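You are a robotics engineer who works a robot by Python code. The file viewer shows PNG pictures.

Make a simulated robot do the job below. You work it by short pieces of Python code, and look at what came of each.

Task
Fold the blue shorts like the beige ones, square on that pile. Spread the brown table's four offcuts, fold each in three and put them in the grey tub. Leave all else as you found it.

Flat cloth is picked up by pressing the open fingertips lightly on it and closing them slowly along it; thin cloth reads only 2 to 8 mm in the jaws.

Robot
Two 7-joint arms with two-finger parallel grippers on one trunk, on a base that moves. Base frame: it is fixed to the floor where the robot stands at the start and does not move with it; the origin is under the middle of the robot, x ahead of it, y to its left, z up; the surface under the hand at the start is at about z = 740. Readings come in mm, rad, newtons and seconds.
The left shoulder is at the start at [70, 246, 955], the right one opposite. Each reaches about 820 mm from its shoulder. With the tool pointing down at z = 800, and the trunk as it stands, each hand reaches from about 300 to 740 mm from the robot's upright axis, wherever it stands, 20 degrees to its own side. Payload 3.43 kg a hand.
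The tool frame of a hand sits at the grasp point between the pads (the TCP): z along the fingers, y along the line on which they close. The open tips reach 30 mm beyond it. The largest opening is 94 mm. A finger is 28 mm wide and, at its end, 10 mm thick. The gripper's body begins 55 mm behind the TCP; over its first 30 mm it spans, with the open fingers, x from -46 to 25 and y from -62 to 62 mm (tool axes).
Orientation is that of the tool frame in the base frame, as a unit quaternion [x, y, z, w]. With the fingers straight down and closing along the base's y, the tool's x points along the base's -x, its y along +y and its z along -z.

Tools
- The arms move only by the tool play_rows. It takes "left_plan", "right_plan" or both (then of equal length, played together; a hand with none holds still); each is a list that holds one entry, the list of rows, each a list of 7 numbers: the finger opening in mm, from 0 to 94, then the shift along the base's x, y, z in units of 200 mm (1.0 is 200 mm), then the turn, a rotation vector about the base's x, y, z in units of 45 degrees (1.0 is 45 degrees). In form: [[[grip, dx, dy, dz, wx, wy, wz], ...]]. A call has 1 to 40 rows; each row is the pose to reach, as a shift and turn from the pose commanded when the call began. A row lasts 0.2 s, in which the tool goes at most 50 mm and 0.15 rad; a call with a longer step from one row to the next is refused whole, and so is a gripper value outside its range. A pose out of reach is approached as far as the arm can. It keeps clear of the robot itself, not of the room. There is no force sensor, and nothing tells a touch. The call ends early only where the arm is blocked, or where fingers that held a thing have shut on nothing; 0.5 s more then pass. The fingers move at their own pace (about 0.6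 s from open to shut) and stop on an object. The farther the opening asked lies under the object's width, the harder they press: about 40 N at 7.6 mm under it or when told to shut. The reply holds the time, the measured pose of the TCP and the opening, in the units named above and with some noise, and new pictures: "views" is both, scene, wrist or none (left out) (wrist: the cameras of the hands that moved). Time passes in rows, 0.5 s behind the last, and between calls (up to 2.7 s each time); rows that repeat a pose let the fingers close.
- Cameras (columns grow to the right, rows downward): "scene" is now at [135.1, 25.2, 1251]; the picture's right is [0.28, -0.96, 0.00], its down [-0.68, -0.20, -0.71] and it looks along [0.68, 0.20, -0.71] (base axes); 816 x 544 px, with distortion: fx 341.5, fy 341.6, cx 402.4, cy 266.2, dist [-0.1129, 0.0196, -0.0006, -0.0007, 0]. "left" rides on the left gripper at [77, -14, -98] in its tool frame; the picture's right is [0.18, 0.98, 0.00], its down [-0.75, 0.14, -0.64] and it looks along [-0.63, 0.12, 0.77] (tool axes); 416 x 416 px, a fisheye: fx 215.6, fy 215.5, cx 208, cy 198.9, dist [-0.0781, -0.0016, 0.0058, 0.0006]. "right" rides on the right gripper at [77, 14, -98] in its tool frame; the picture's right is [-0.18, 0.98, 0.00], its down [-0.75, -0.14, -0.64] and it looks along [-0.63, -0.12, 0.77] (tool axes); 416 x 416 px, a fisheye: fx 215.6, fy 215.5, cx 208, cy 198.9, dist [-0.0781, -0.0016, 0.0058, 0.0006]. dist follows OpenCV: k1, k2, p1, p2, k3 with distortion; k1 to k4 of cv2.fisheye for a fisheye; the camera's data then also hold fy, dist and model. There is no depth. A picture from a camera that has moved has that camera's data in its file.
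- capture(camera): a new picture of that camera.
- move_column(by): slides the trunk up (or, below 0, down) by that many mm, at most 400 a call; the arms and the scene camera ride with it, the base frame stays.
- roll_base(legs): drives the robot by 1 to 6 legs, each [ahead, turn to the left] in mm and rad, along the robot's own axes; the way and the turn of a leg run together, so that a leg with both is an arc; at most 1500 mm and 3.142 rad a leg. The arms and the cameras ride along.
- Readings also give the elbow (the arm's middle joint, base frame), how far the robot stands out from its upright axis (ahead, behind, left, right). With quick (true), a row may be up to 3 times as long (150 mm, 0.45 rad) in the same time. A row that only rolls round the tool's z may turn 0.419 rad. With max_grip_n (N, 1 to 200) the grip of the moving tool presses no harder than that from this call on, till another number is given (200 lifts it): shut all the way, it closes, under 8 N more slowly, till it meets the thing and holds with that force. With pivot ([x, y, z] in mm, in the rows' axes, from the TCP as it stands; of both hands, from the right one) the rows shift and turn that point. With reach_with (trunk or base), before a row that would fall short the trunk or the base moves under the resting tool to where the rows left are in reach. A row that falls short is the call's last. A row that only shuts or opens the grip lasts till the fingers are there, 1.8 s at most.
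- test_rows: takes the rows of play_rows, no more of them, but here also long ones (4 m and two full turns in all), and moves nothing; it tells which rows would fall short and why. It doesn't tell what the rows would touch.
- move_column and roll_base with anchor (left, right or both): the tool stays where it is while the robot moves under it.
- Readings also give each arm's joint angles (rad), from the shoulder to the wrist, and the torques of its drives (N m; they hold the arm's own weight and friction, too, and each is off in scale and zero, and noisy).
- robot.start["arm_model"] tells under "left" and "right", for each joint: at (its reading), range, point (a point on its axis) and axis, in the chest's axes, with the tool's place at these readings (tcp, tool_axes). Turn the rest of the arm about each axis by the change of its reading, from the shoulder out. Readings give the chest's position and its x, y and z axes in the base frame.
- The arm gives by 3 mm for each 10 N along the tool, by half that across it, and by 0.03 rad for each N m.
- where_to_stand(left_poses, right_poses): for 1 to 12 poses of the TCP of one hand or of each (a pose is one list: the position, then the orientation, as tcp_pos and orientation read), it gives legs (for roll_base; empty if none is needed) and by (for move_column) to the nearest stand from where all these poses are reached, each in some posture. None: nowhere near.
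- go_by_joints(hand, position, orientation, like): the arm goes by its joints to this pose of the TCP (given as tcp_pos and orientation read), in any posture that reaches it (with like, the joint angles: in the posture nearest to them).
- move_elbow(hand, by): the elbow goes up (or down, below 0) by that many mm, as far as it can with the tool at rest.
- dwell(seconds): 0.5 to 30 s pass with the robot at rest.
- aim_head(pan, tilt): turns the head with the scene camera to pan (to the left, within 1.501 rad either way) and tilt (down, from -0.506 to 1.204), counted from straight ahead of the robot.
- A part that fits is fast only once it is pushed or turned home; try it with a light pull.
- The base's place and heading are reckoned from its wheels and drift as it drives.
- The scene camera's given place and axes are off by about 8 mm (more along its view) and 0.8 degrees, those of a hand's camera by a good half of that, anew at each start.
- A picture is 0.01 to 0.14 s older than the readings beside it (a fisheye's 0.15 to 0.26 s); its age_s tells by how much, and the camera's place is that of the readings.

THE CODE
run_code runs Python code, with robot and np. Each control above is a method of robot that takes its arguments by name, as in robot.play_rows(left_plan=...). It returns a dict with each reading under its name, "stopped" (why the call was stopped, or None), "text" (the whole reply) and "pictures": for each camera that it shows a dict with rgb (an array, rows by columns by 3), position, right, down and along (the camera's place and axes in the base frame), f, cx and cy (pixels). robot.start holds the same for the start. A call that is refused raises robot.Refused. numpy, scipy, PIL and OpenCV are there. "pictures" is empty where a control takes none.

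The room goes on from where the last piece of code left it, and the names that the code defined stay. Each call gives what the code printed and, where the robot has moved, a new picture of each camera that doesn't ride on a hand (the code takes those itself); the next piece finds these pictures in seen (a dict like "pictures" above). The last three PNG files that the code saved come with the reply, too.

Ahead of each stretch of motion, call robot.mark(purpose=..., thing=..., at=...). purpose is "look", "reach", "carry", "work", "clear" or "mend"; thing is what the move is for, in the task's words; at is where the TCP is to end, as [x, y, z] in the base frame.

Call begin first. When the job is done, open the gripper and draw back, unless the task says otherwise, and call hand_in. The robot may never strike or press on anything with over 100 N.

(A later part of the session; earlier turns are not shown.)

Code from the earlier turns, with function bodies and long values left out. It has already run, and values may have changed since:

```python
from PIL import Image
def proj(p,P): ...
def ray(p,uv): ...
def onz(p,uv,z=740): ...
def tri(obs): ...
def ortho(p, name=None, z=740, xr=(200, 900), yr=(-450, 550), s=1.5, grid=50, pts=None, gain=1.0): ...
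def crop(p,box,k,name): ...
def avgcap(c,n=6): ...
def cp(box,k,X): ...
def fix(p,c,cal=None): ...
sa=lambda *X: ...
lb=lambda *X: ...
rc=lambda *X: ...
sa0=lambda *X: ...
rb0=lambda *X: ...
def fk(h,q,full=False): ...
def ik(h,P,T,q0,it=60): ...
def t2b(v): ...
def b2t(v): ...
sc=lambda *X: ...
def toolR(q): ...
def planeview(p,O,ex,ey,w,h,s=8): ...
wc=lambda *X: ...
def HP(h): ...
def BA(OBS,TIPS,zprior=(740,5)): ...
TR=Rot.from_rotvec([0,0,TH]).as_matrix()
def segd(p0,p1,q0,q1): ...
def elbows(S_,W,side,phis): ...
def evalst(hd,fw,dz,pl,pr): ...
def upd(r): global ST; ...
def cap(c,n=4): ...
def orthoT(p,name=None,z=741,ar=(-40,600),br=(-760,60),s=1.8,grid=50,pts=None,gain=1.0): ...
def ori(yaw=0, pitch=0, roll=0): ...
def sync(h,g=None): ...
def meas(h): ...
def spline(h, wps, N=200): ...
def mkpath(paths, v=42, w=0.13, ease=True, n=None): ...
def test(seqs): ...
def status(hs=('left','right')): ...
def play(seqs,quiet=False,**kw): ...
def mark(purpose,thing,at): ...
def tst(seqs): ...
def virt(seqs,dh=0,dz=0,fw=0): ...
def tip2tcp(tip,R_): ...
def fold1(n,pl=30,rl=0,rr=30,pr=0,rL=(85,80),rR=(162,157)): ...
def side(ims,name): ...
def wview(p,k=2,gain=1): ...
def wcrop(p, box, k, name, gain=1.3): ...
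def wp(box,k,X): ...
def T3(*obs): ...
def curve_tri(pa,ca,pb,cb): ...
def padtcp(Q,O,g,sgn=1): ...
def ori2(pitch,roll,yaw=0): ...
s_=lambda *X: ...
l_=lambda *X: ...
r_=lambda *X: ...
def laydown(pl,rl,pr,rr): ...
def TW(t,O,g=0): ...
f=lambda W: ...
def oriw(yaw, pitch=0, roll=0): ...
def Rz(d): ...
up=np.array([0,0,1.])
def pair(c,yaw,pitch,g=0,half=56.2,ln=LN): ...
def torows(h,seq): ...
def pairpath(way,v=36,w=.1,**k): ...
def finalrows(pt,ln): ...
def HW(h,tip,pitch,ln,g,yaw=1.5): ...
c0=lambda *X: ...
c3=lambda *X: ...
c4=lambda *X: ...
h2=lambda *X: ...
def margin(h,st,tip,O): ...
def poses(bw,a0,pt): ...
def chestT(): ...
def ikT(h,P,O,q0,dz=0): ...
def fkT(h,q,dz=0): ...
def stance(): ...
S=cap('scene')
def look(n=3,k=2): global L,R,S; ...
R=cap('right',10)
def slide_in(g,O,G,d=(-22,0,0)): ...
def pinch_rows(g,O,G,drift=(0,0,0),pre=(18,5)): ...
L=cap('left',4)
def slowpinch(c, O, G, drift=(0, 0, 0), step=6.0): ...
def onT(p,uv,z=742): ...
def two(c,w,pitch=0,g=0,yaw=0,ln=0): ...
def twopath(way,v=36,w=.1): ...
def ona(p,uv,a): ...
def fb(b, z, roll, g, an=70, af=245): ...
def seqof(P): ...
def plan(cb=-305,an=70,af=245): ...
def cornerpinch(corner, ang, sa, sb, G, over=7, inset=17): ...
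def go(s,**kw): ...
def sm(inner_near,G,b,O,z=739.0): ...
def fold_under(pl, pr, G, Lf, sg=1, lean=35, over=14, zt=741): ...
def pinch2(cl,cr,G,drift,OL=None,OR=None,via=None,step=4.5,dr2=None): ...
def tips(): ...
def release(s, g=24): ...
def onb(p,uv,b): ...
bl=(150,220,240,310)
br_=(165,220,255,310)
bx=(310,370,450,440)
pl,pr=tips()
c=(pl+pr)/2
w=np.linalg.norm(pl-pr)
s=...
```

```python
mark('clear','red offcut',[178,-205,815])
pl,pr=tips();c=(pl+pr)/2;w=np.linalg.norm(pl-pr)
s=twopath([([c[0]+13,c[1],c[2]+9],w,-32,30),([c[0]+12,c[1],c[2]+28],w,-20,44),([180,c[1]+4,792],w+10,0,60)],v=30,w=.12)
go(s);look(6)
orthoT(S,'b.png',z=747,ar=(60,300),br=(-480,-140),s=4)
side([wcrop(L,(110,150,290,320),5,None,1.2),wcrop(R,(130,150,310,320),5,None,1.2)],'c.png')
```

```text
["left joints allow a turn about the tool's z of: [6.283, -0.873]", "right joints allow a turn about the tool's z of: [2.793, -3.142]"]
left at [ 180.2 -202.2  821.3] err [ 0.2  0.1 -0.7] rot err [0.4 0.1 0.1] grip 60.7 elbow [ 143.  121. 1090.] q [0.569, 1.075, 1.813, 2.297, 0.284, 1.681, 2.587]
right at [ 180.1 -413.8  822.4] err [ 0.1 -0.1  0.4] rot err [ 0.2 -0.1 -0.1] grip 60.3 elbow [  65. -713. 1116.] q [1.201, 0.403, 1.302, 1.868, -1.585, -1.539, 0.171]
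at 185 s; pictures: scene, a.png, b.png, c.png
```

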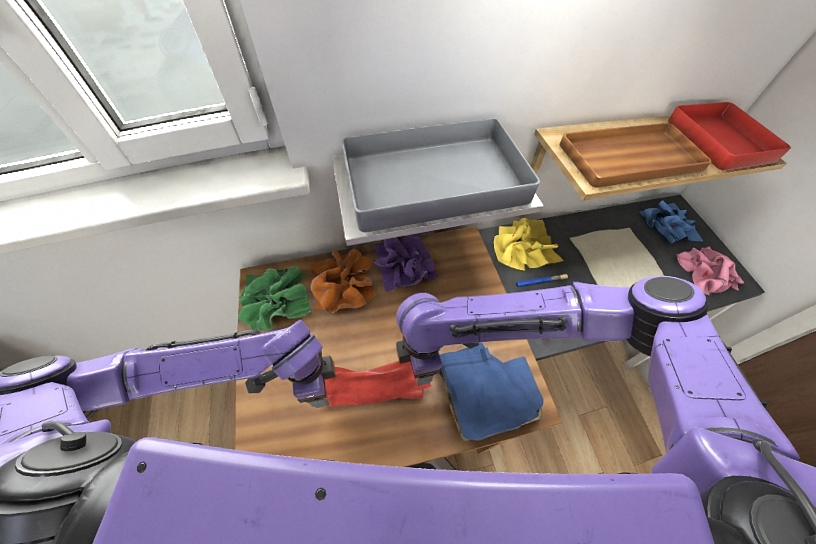

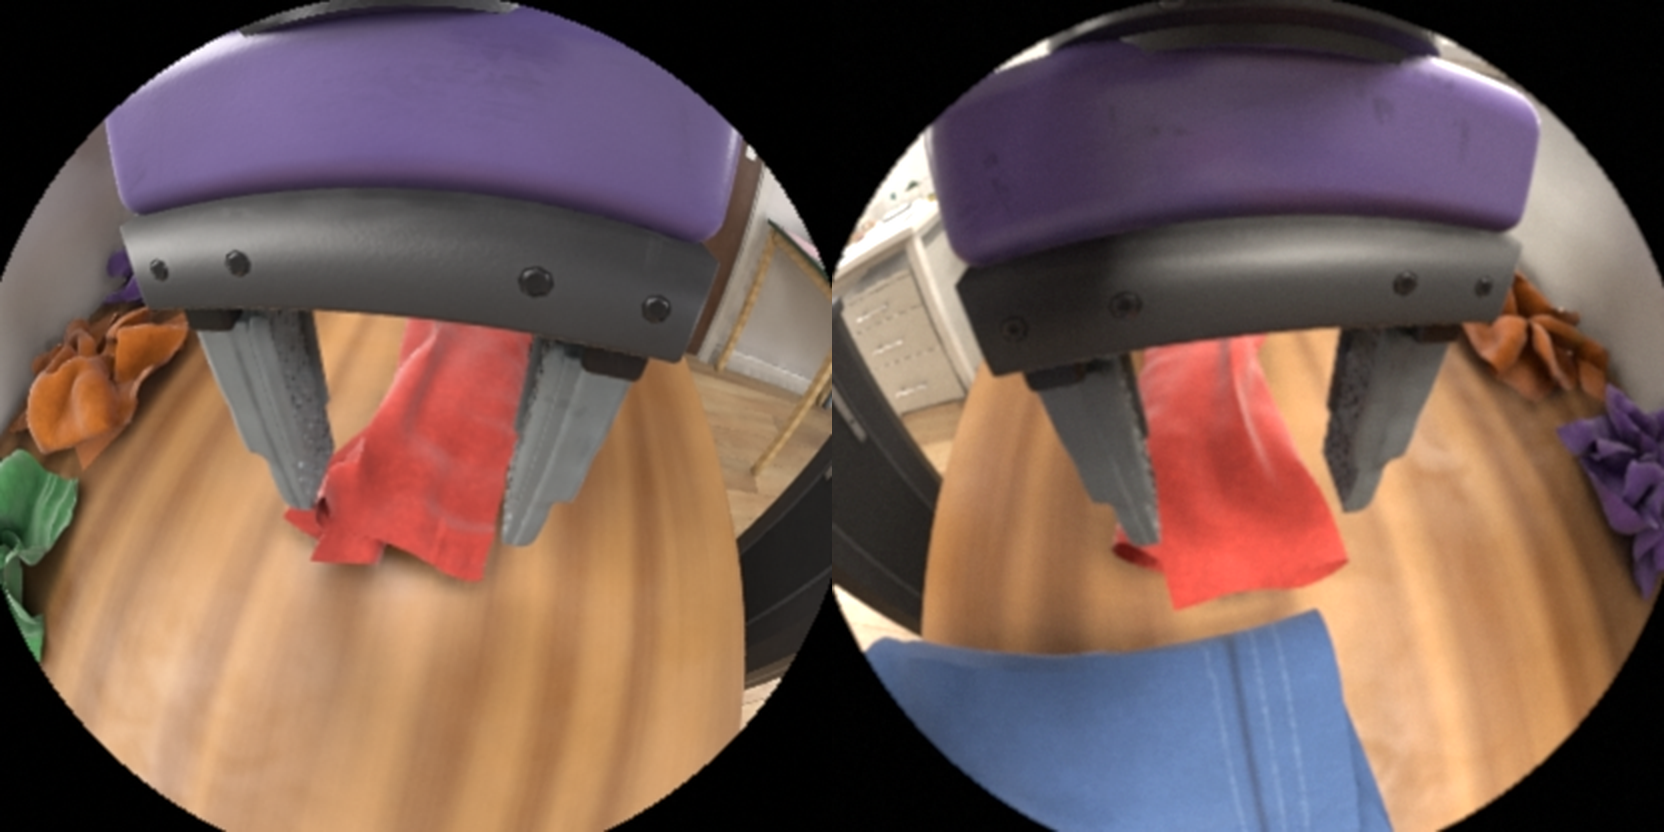

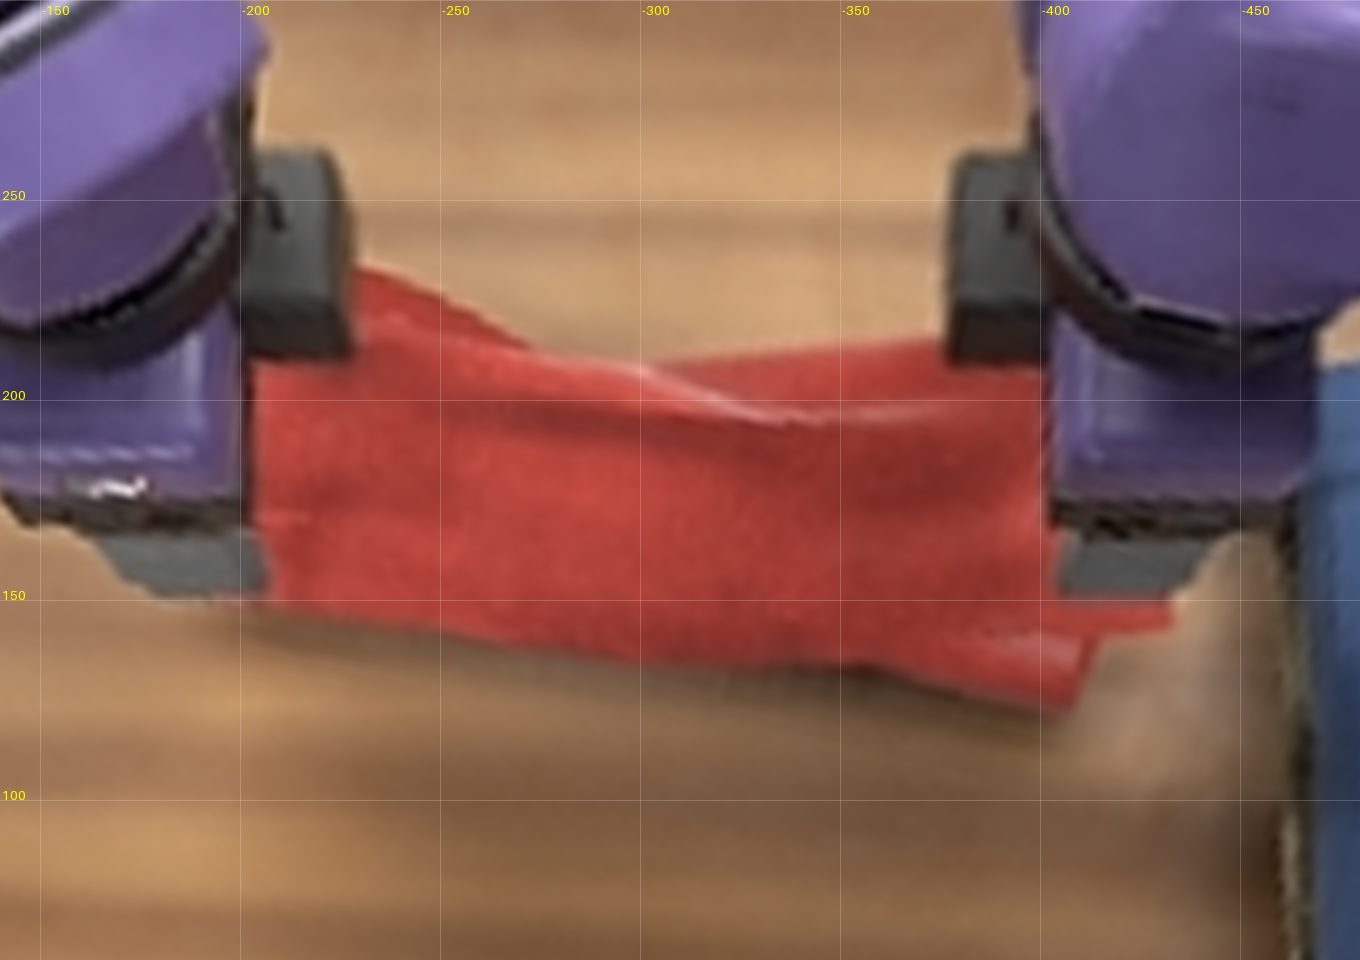

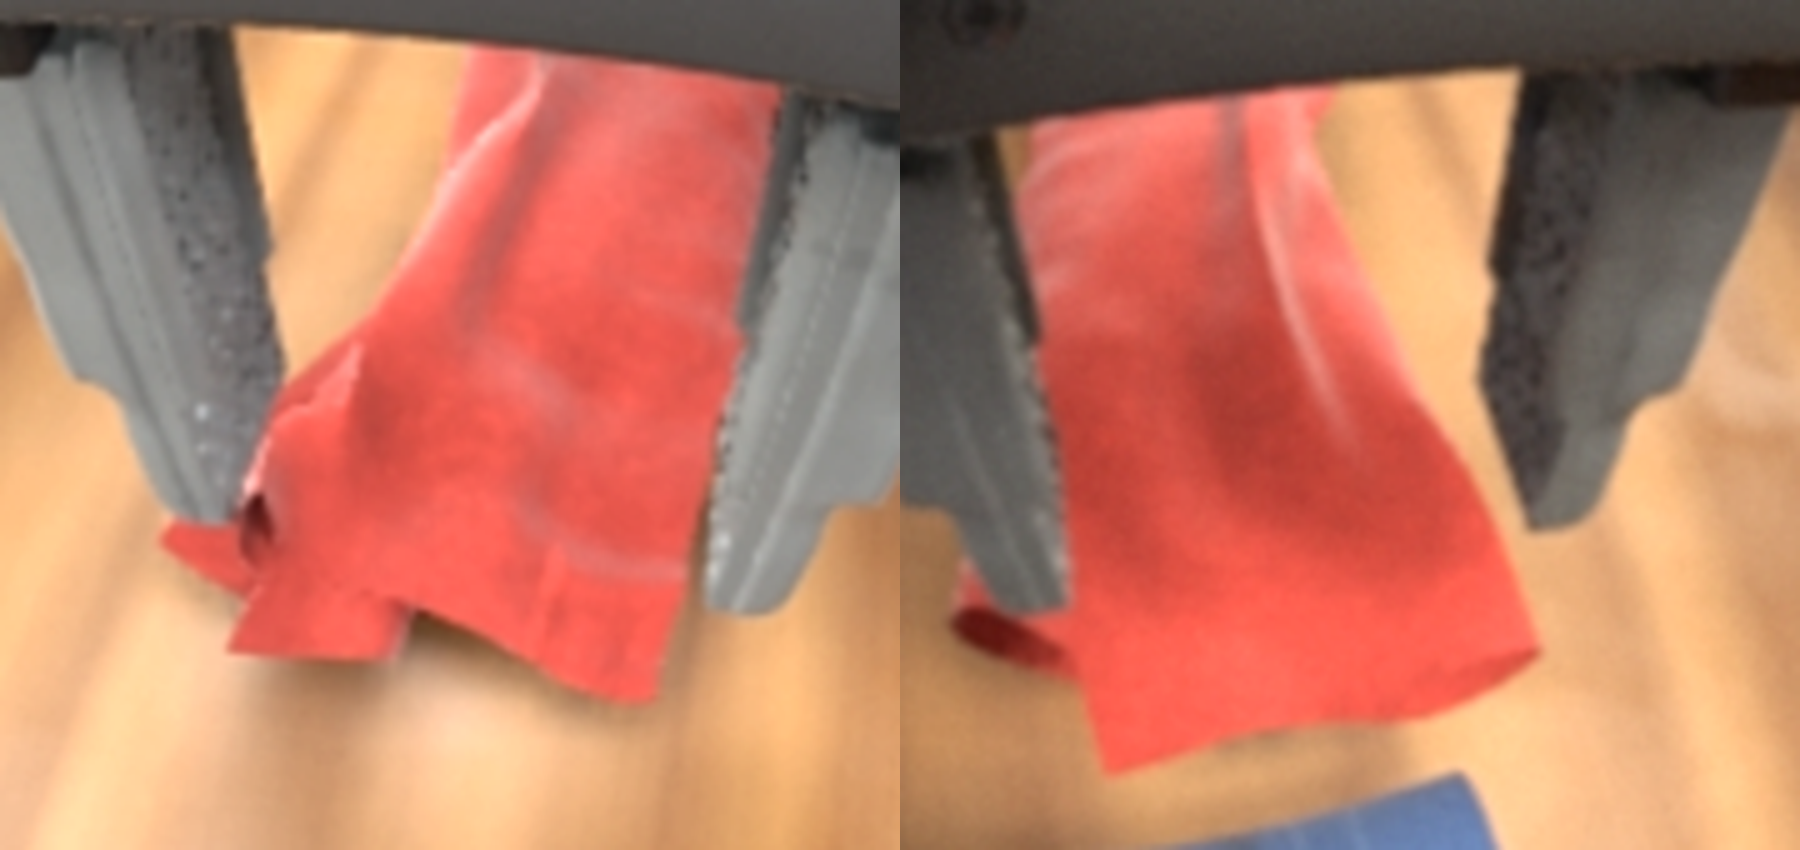

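```python
bl=(110,150,290,320);br_=(130,150,310,320)
for X in [(160,540),(228,652),(395,660),(410,600),(250,480),(255,555),(272,520),(360,345),(285,415),(655,700)]:
    print('L',X,[onz_ for onz_ in [onT(L,wp(bl,5,X),z) for z in (743,752,762)]])
for X in [(1542,652),(1430,718),(1110,775),(952,628),(1470,470),(1330,200)]:
    print('R',X,[onT(R,wp(br_,5,(X[0]-900,X[1])),z) for z in (743,752,762)])
i1=orthoT(L,None,z=746,ar=(110,260),br=(-320,-160),s=5.5,grid=20,gain=1.1)
i2=orthoT(R,None,z=746,ar=(110,260),br=(-460,-300),s=5.5,grid=20,gain=1.1);side([i1,i2],'c.png')
crop(S,(310,350,450,420),11,'b.png')
```

```text
L (160, 540) [array([ 241.4, -208.4,  743. ]), array([ 237.3, -204.2,  752. ]), array([ 232.8, -199.6,  762. ])]
L (228, 652) [array([ 221.7, -189.8,  743. ]), array([ 218.7, -186.6,  752. ]), array([ 215.3, -183.1,  762. ])]
L (395, 660) [array([ 192.9, -195. ,  743. ]), array([ 191.3, -191.5,  752. ]), array([ 189.7, -187.7,  762. ])]
L (410, 600) [array([ 192.9, -206.8,  743. ]), array([ 191.4, -202.8,  752. ]), array([ 189.7, -198.2,  762. ])]
L (250, 480) [array([ 228.3, -225. ,  743. ]), array([ 225. , -219.9,  752. ]), array([ 221.2, -214.3,  762. ])]
L (255, 555) [array([ 222.5, -209.6,  743. ]), array([ 219.5, -205.4,  752. ]), array([ 216.1, -200.7,  762. ])]
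L (272, 520) [array([ 221.6, -217.5,  743. ]), array([ 218.5, -212.8,  752. ]), array([ 215.2, -207.7,  762. ])]
L (360, 345) [array([ 215.9, -260.9,  743. ]), array([ 213.2, -254. ,  752. ]), array([ 210.2, -246.3,  762. ])]
L (285, 415) [array([ 226.1, -240.9,  743. ]), array([ 222.8, -235.1,  752. ]), array([ 219.2, -228.5,  762. ])]
L (655, 700) [array([ 148.3, -195.3,  743. ]), array([ 149.2, -191.8,  752. ]), array([ 150.1, -188. ,  762. ])]
R (1542, 652) [array([ 224.5, -424.5,  743. ]), array([ 221.5, -427.8,  752. ]), array([ 218.1, -431.4,  762. ])]
R (1430, 718) [array([ 201.4, -432.3,  743. ]), array([ 199.5, -435.1,  752. ]), array([ 197.4, -438.3,  762. ])]
R (1110, 775) [array([ 145.5, -433.1,  743. ]), array([ 146.4, -435.9,  752. ]), array([ 147.5, -439.1,  762. ])]
R (952, 628) [array([ 119.1, -401.1,  743. ]), array([ 121.4, -405.5,  752. ]), array([ 124. , -410.4,  762. ])]
R (1470, 470) [array([ 222.1, -383.4,  743. ]), array([ 219.2, -388.7,  752. ]), array([ 215.9, -394.7,  762. ])]
R (1330, 200) [array([ 211.1, -302.9,  743. ]), array([ 208.7, -312.3,  752. ]), array([ 206.1, -322.8,  762. ])]
at 185 s; pictures: c.png, b.png
```

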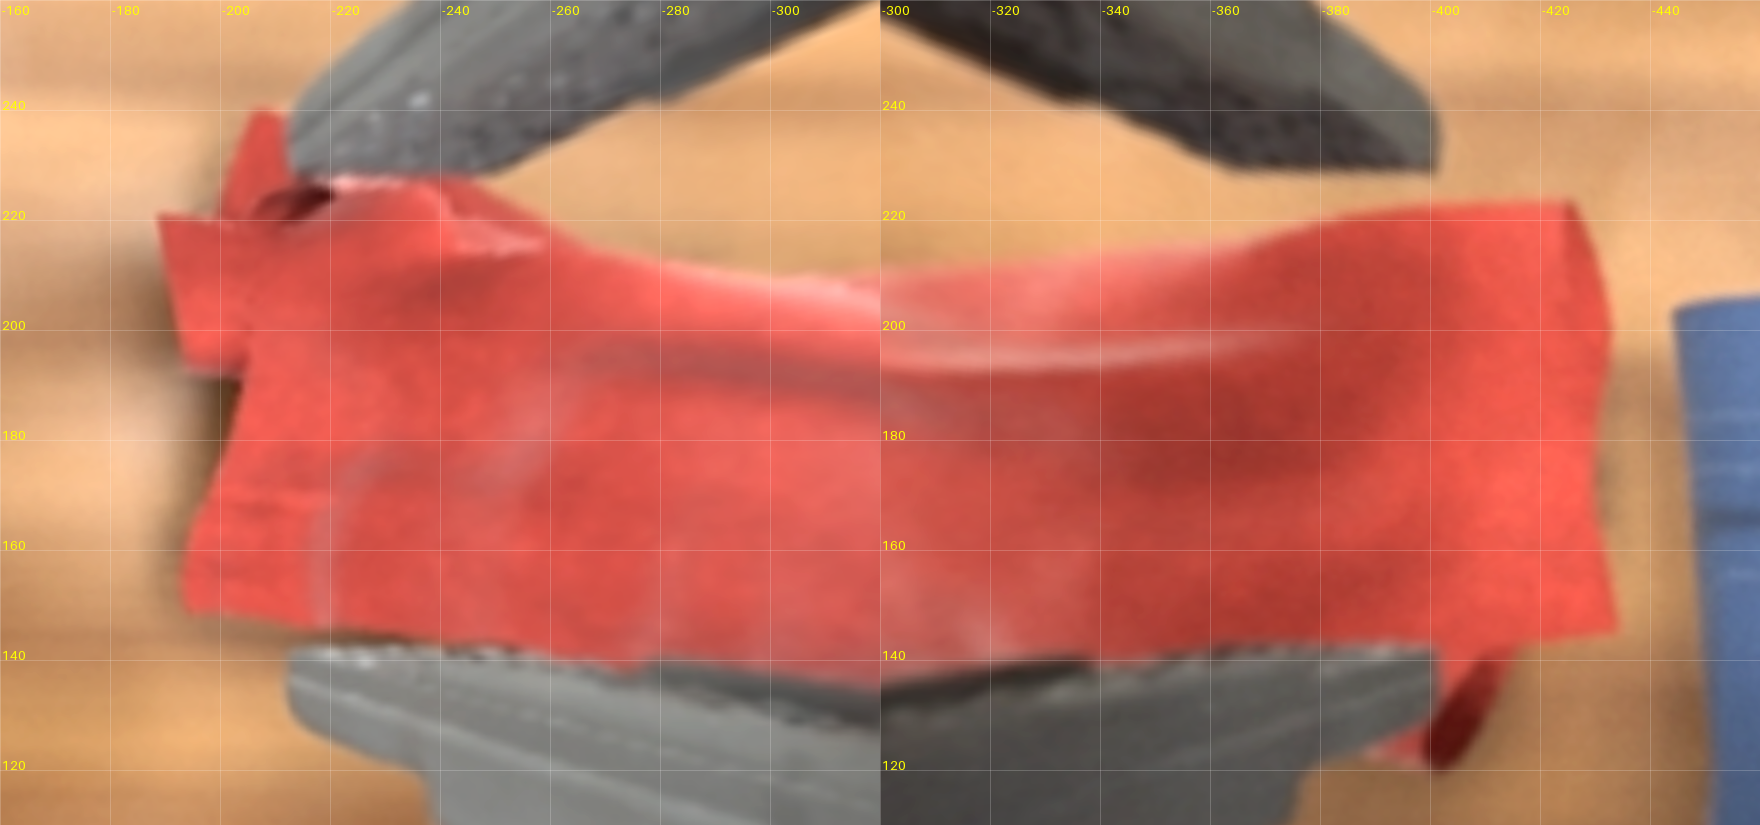

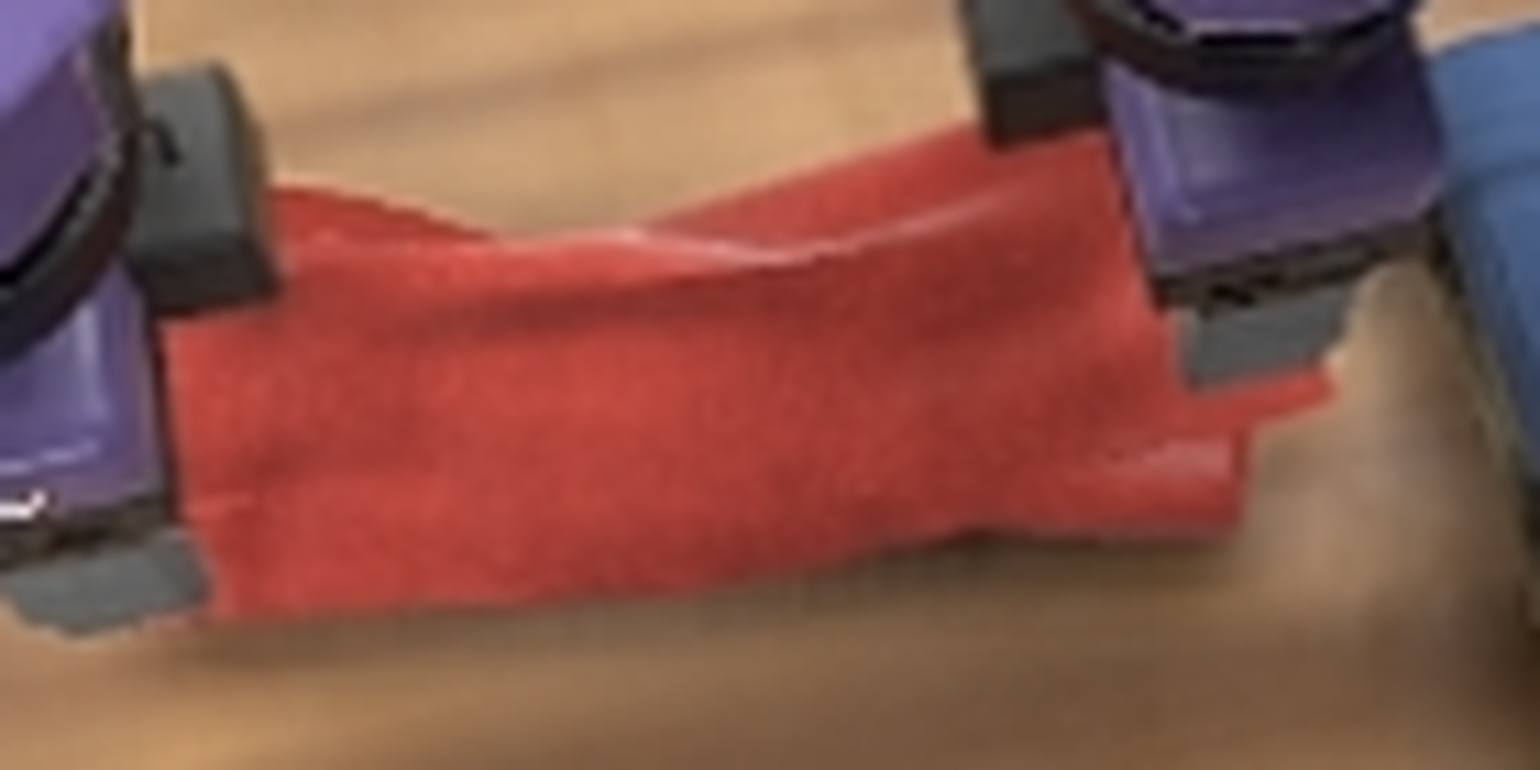

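```python
mark('mend','red offcut',[160,-201,769])
OL=oriw(260,1.5);OR=oriw(96,.5)
ul=Rz(-10)@[1,0,0];ur=Rz(6)@[1,0,0]
s=pinch2([171,-202,739.2],[171,-431,738.8],34,-10*ul,OL,OR,step=4,dr2=-10*ur)
k=len(s['left'])-4
go({h:v[:k] for h,v in s.items()});look();Image.open('a.png').save('b.png');rest={h:v[k:] for h,v in s.items()}
```

```text
["left joints allow a turn about the tool's z of: [6.283, -1.047]", "right joints allow a turn about the tool's z of: [2.967, -2.967]"]
left at [ 167.4 -202.1  771.3] err [ 1.  -0.7  2.1] rot err [-0.1 -0.1 -0.2] grip 19.6 elbow [ 137.  114. 1074.] q [0.517, 1.026, 1.721, 2.197, 0.192, 1.538, 2.498]
right at [ 168.4 -430.5  771.7] err [1.4 0.9 2.9] rot err [ 0.5 -0.3 -0.1] grip 20.0 elbow [  48. -718. 1093.] q [1.103, 0.436, 1.257, 1.81, -1.74, -1.426, -0.003]
at 187 s; pictures: scene, a.png, b.png
```

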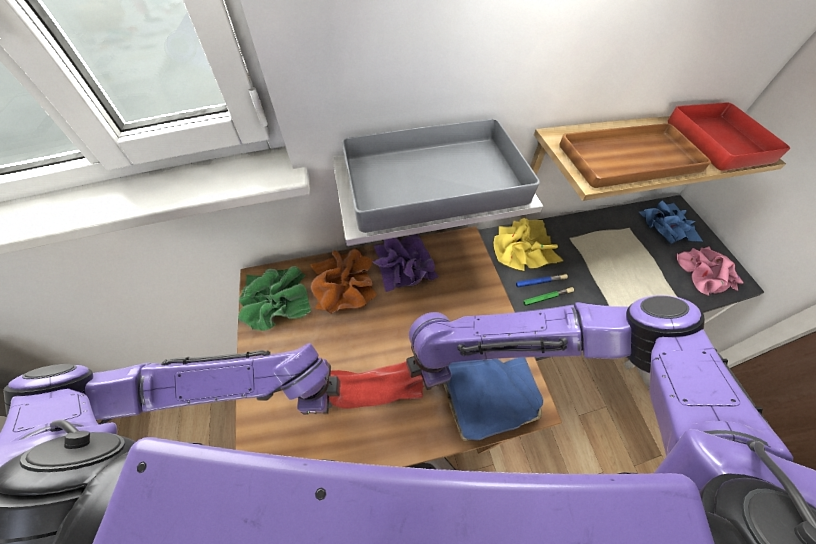

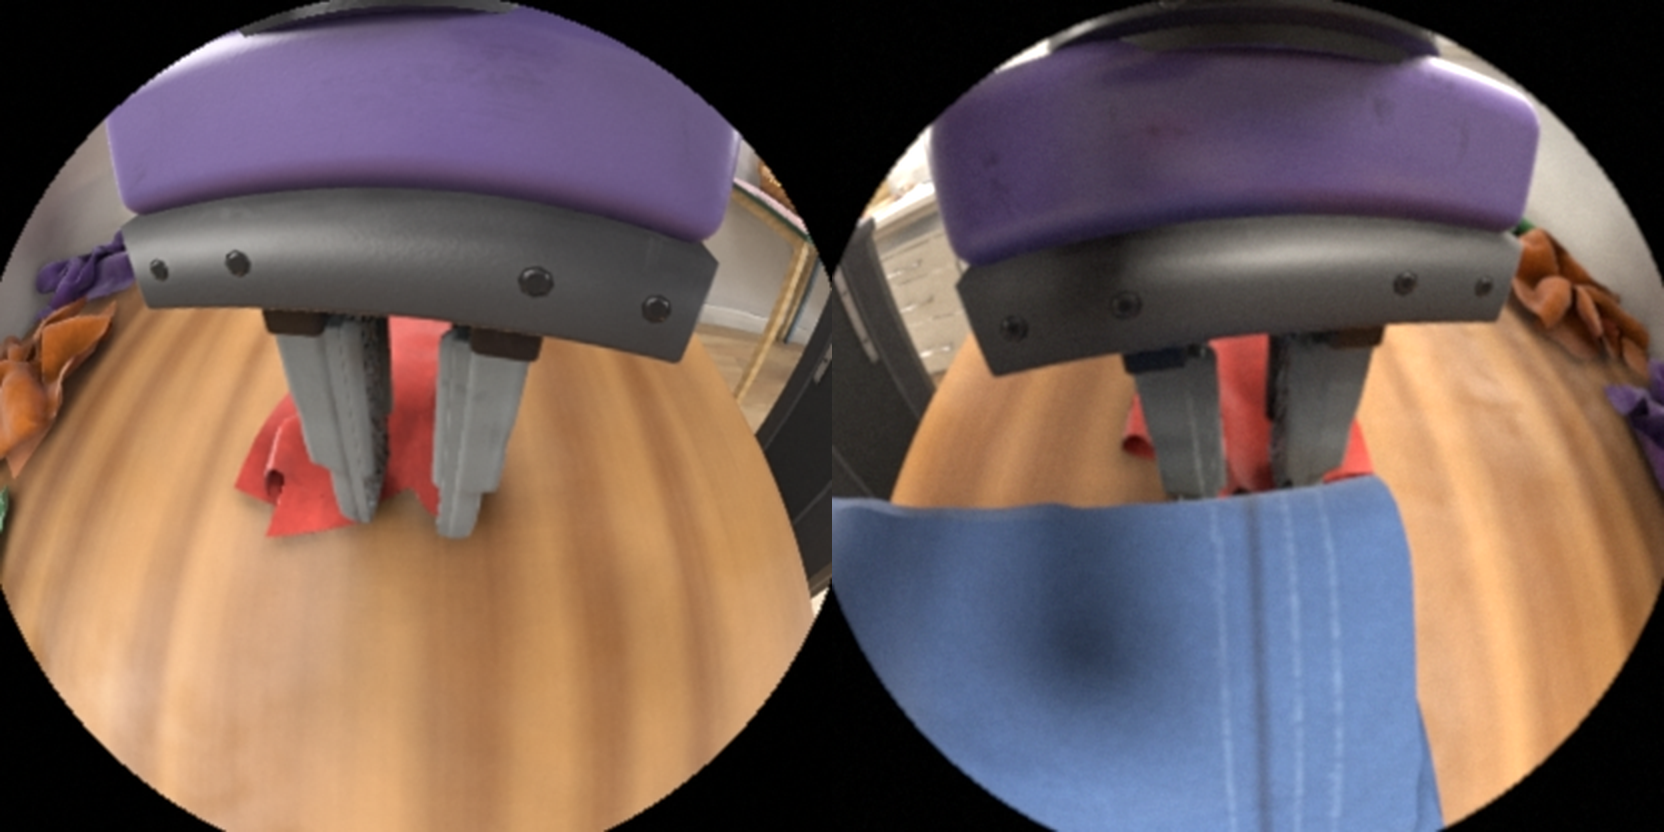

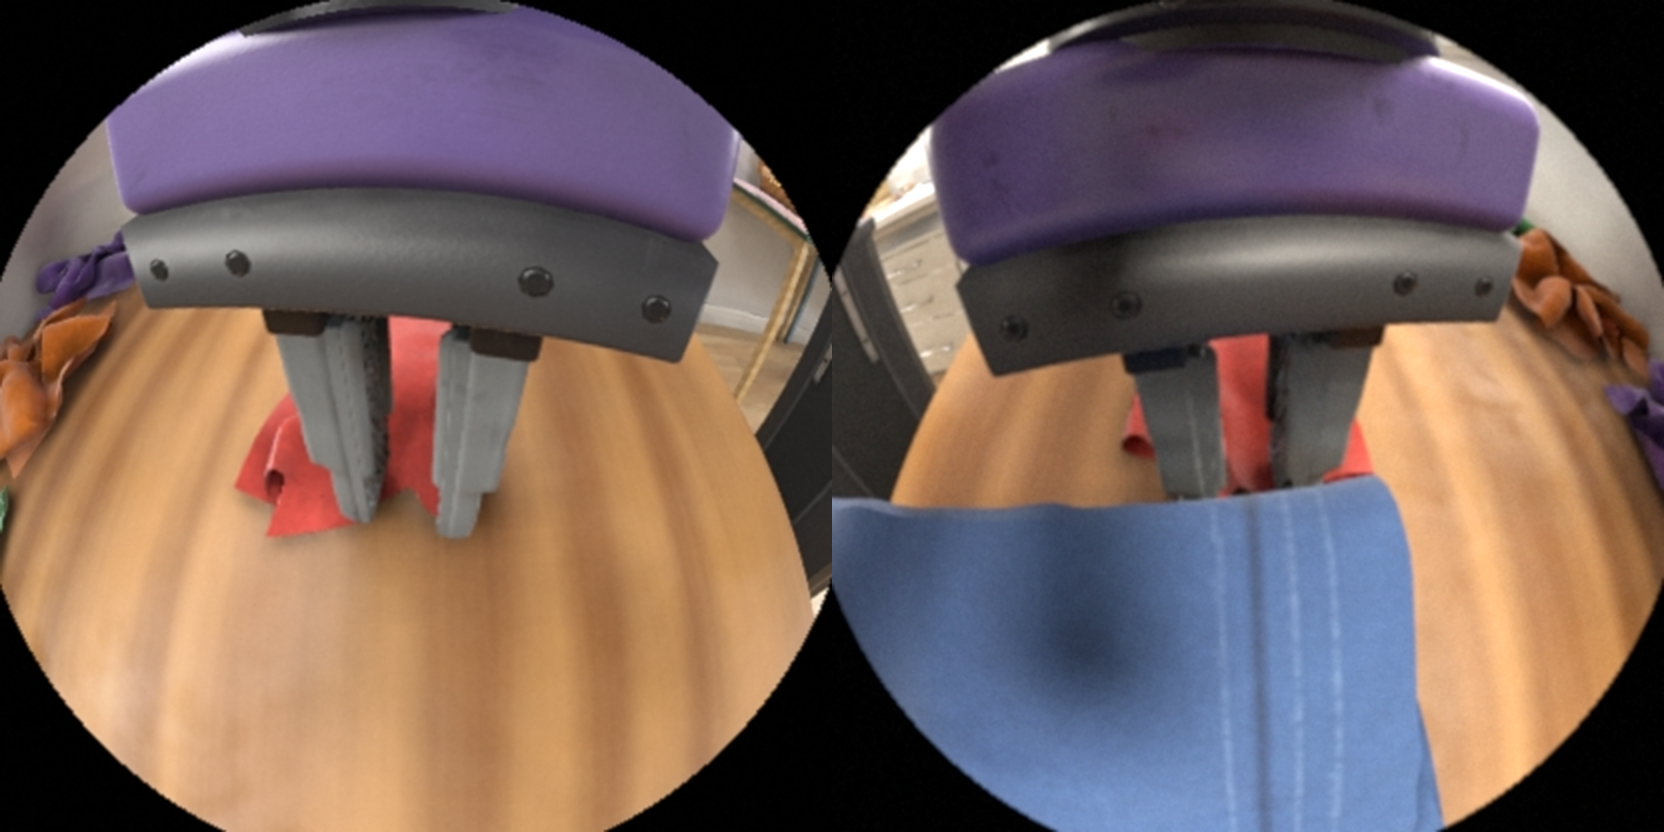

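```python
go(rest)
pl,pr=tips();c=(pl+pr)/2;w=np.linalg.norm(pl-pr);print(c,w)
mark('mend','red offcut',[225,-196,860])
go(twopath([([c[0]+8,c[1]+2,775],w,1),([215,c[1]+6,835],w,4)],v=30));look()
orthoT(S,'b.png',z=747,ar=(60,340),br=(-480,-140),s=3.5)
```

```text
["left joints allow a turn about the tool's z of: [6.283, -1.047]", "right joints allow a turn about the tool's z of: [2.967, -2.967]"]
left at [ 160.8 -200.7  771.2] err [ 0.4 -0.4  2. ] rot err [-0.  -0.4  0. ] grip 0.0 elbow [ 136.  115. 1075.] q [0.508, 1.031, 1.71, 2.213, 0.168, 1.541, 2.52]
right at [ 162.3 -431.5  771.7] err [1.5 0.6 2.9] rot err [ 0.5 -0.3 -0.1] grip 1.9 elbow [  46. -720. 1094.] q [1.105, 0.449, 1.246, 1.831, -1.752, -1.422, 0.01]
[ 161.10335176 -316.15440143  739.        ] 231.78213191765397
["left joints allow a turn about the tool's z of: [6.283, -0.873]", "right joints allow a turn about the tool's z of: [2.793, -3.142]"]
left at [ 212.9 -193.8  864.6] err [-0.   0.5 -0.3] rot err [0.2 0.2 0.2] grip 0.0 elbow [ 147.  131. 1114.] q [0.648, 1.148, 1.883, 2.36, 0.333, 1.735, 2.531]
right at [ 213.4 -426.4  865. ] err [ 0.5 -0.4  0.1] rot err [-0.1  0.1 -0.1] grip 1.9 elbow [  67. -723. 1138.] q [1.278, 0.44, 1.361, 1.894, -1.532, -1.585, 0.15]
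at 190 s; pictures: scene, a.png, b.png
```

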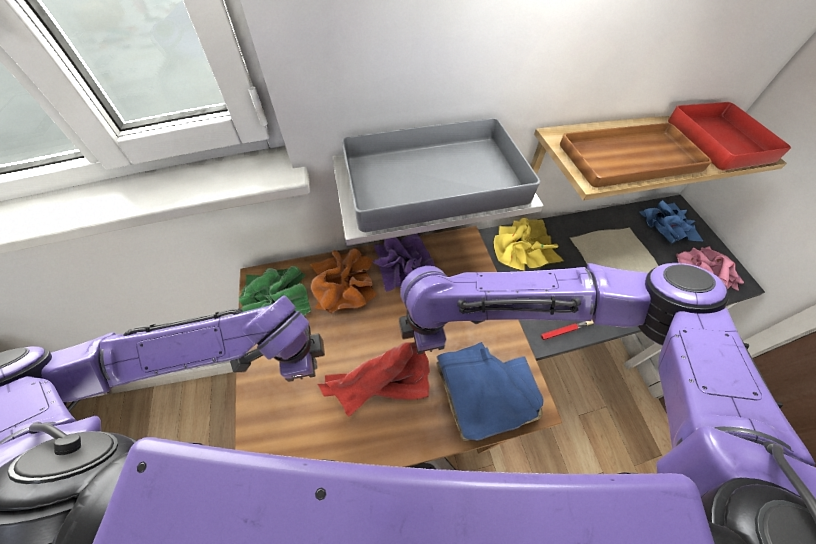

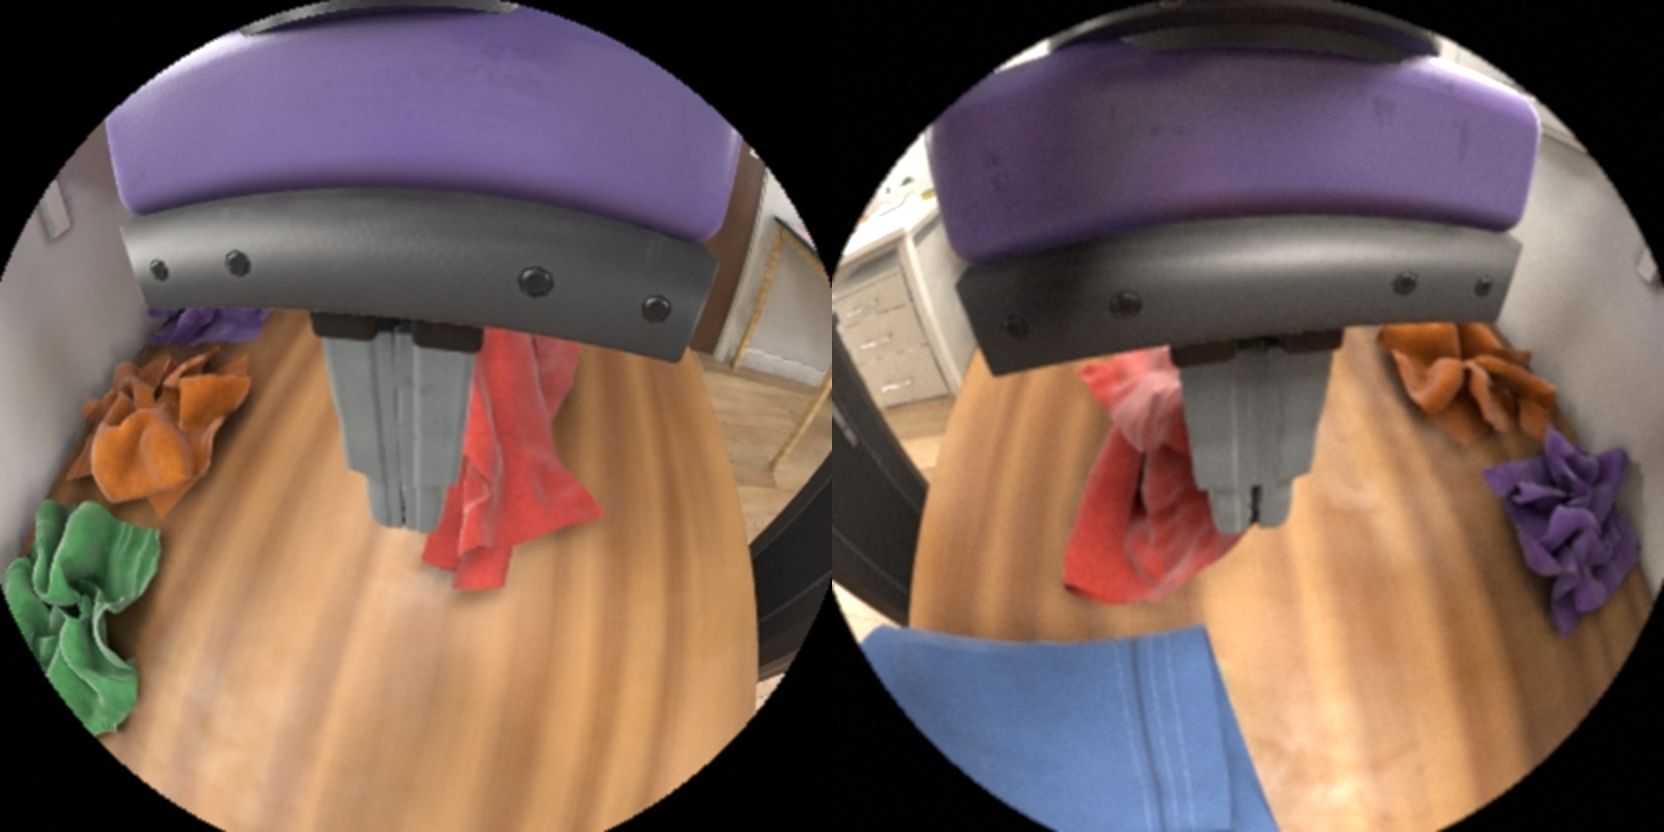

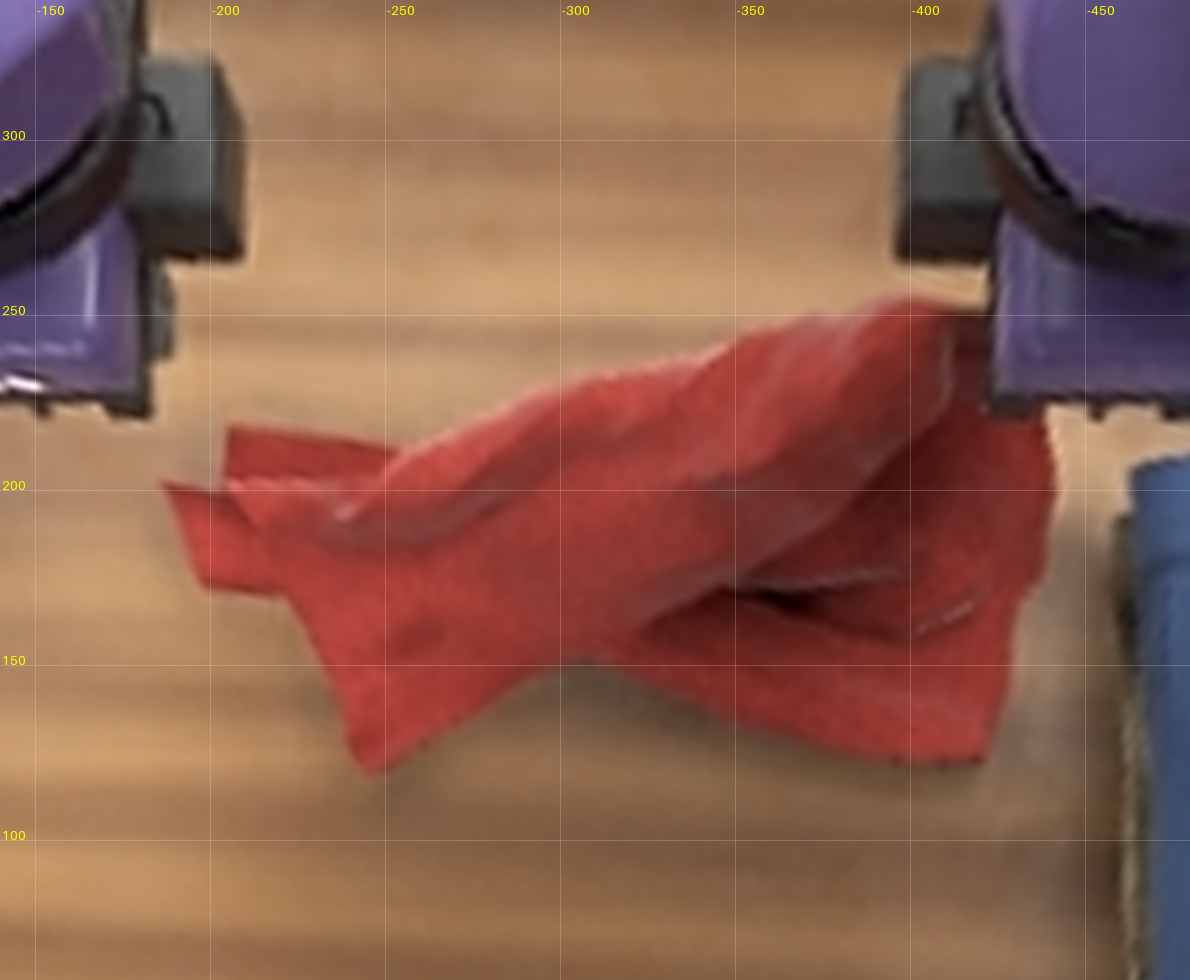

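```python
i1=orthoT(L,None,z=744,ar=(90,240),br=(-340,-170),s=5.5,grid=20,gain=1.2)
side([i1,wcrop(L,(200,160,320,310),6,None,1.3)],'a.png')
```

```text
at 190 s; pictures: a.png
```

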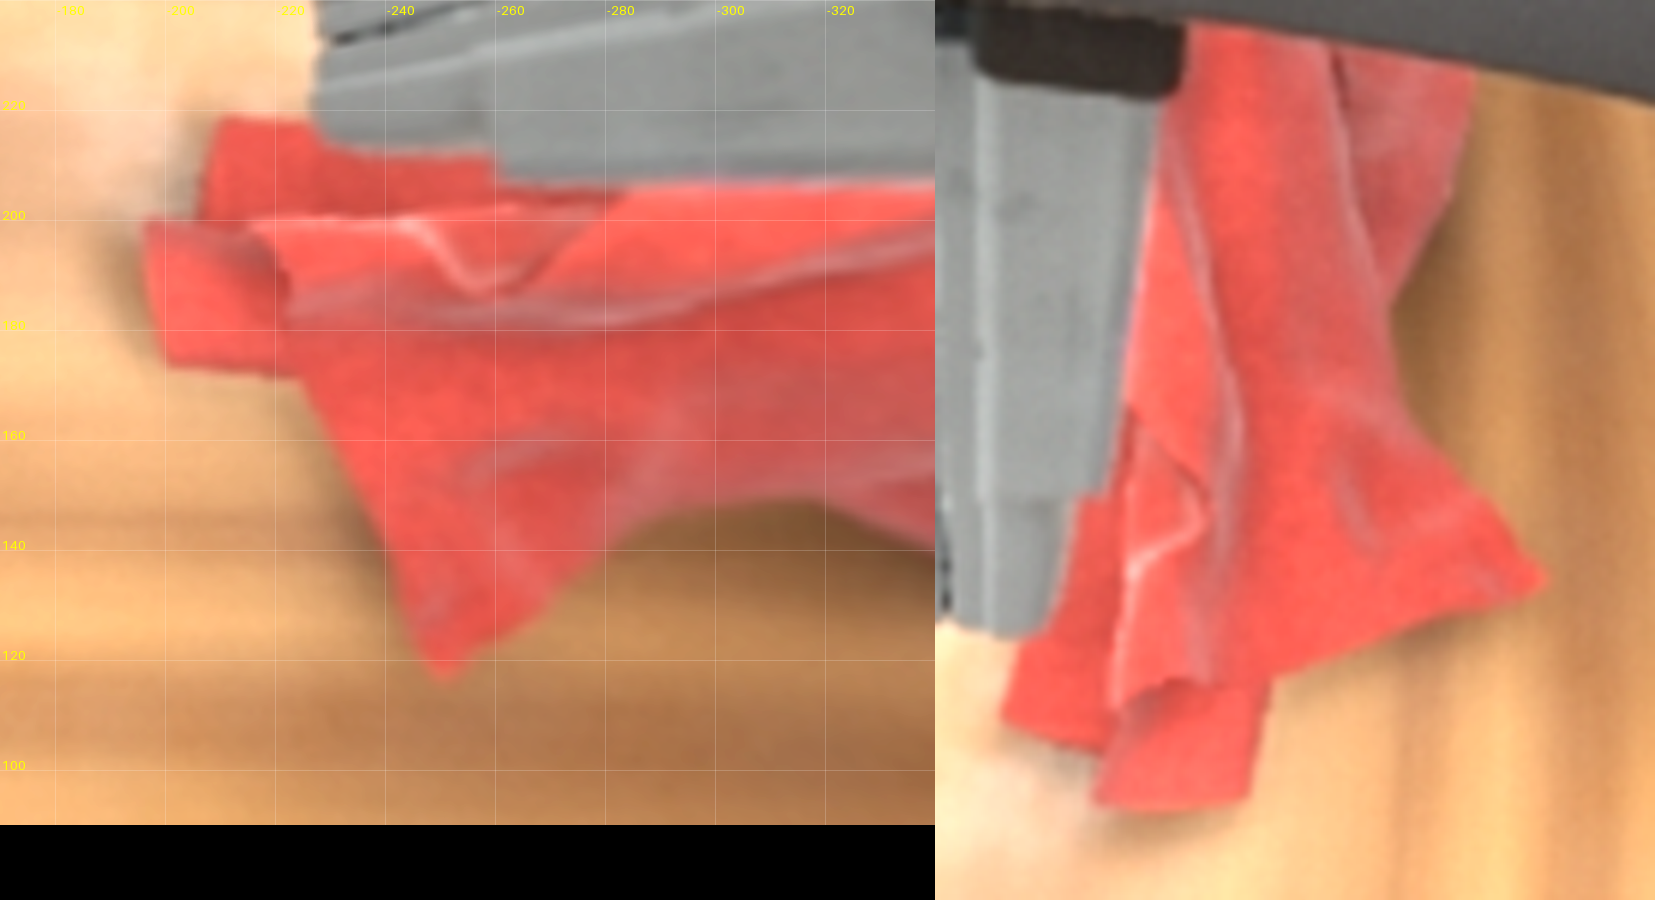

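```python
def pinch1(h,c,G,O,drift,via=(),step=4.5):
    c=np.array(c,float)
    s=mkpath({h:list(via)+[TW(c+up*26,O,G),TW(c+up*6,O,G)]},v=40)
    s[h]+=[TW(c,O,G),TW(c+[0,0,.05],O,G)]+slowpinch(c,O,G,drift,step)
    return s
mark('mend','red offcut',[136,-255,769])
OL=Rz(22)@oriw(270,1.2);u=Rz(22)@[1,0,0]
go(pinch1('left',[150,-250,739.0],44,OL,-12*u));look()
```

```text
["left joints allow a turn about the tool's z of: [6.283, -0.698]"]
left at [ 139.4 -255.   771.6] err [ 1.1 -0.3  2.6] rot err [-0.1 -0.1  0.3] grip 2.2 elbow [  98.   74. 1007.] q [0.234, 0.777, 1.976, 2.161, -0.099, 1.838, 2.88]
at 193 s; pictures: scene, a.png
```

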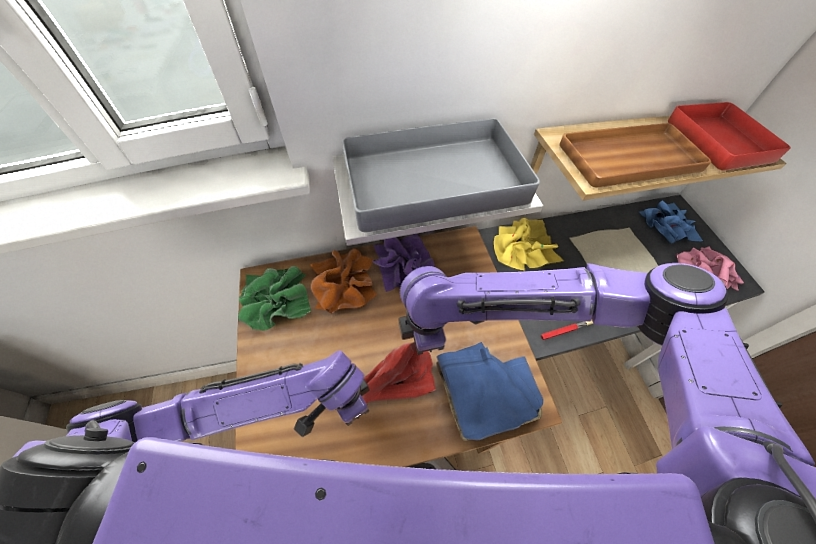

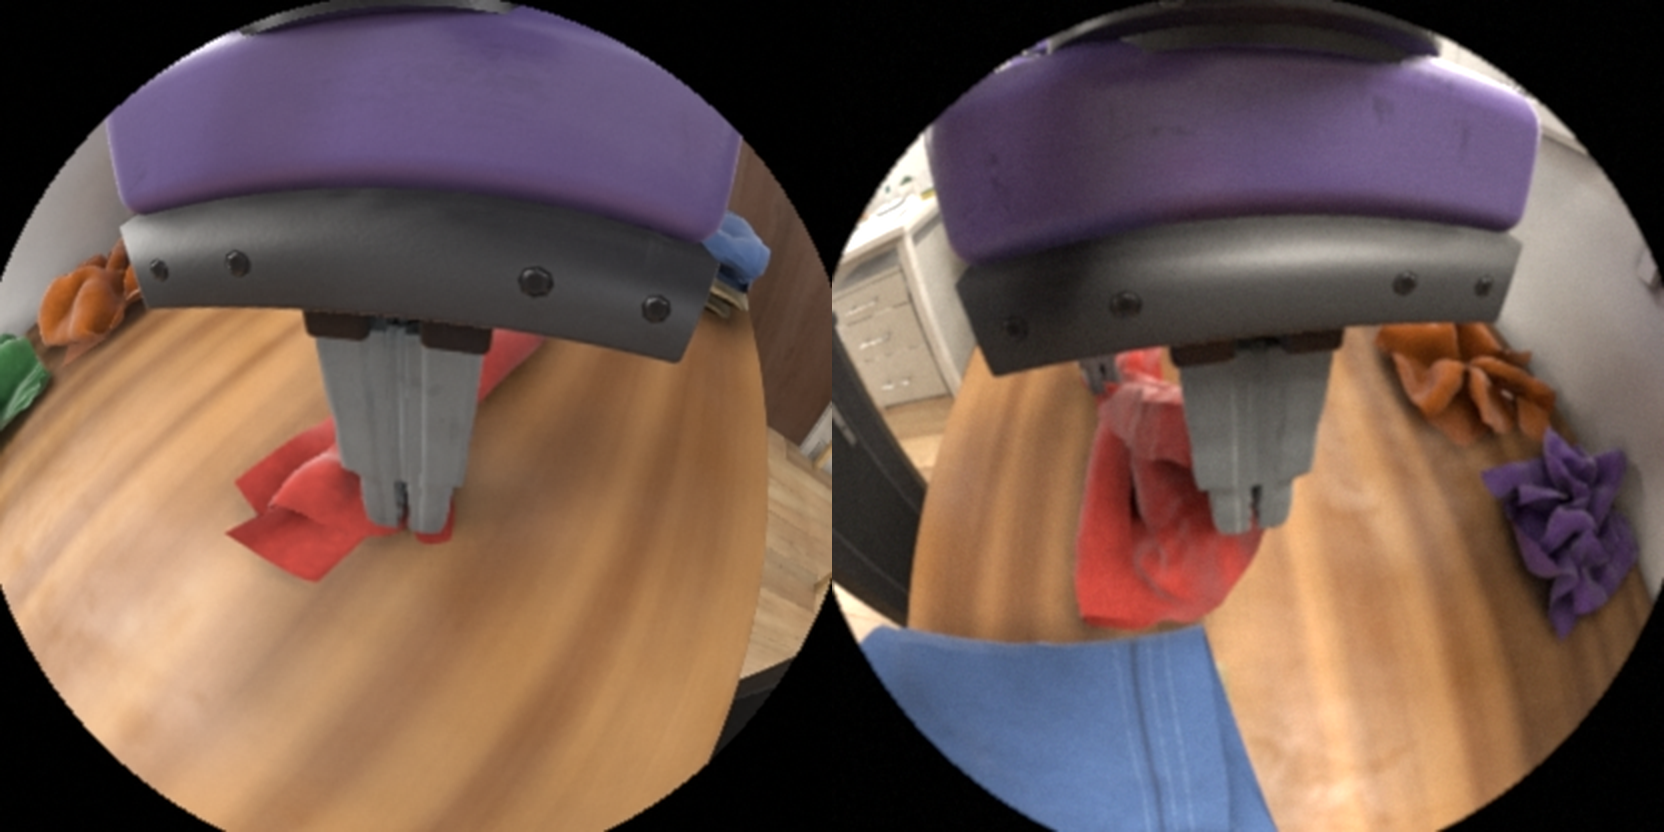

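```python
W=223;cb=-305
mark('mend','red offcut',[278,cb+W/2,990])
l=[TW([160,-238,790],Rz(14)@oriw(270,1)),two([222,-312,868],W-4,4)[0],two([262,cb,935],W,12)[0],two([288,cb,966],W,18)[0]]
r=[TW([216,-424,842],oriw(90,4)),two([222,-312,868],W-4,4)[1],two([262,cb,935],W,12)[1],two([288,cb,966],W,18)[1]]
go(mkpath({'left':l,'right':r},v=40));look()
crop(S,(220,220,500,430),5,'b.png')
```

```text
["left joints allow a turn about the tool's z of: [5.585, -0.873]", "right joints allow a turn about the tool's z of: [2.793, -3.142]"]
left at [ 277.9 -193.2  993.8] err [-0.8  0.3 -0.7] rot err [ 0.1  0.1 -0.2] grip 2.2 elbow [ 157.  135. 1139.] q [0.754, 1.18, 2.201, 2.475, 0.281, 2.049, 2.314]
right at [ 278.8 -416.4  994.8] err [0.1 0.1 0.3] rot err [0.1 0.2 0. ] grip 1.9 elbow [  83. -722. 1201.] q [1.494, 0.422, 1.504, 1.939, -1.457, -1.682, 0.206]
at 197 s; pictures: scene, a.png, b.png
```

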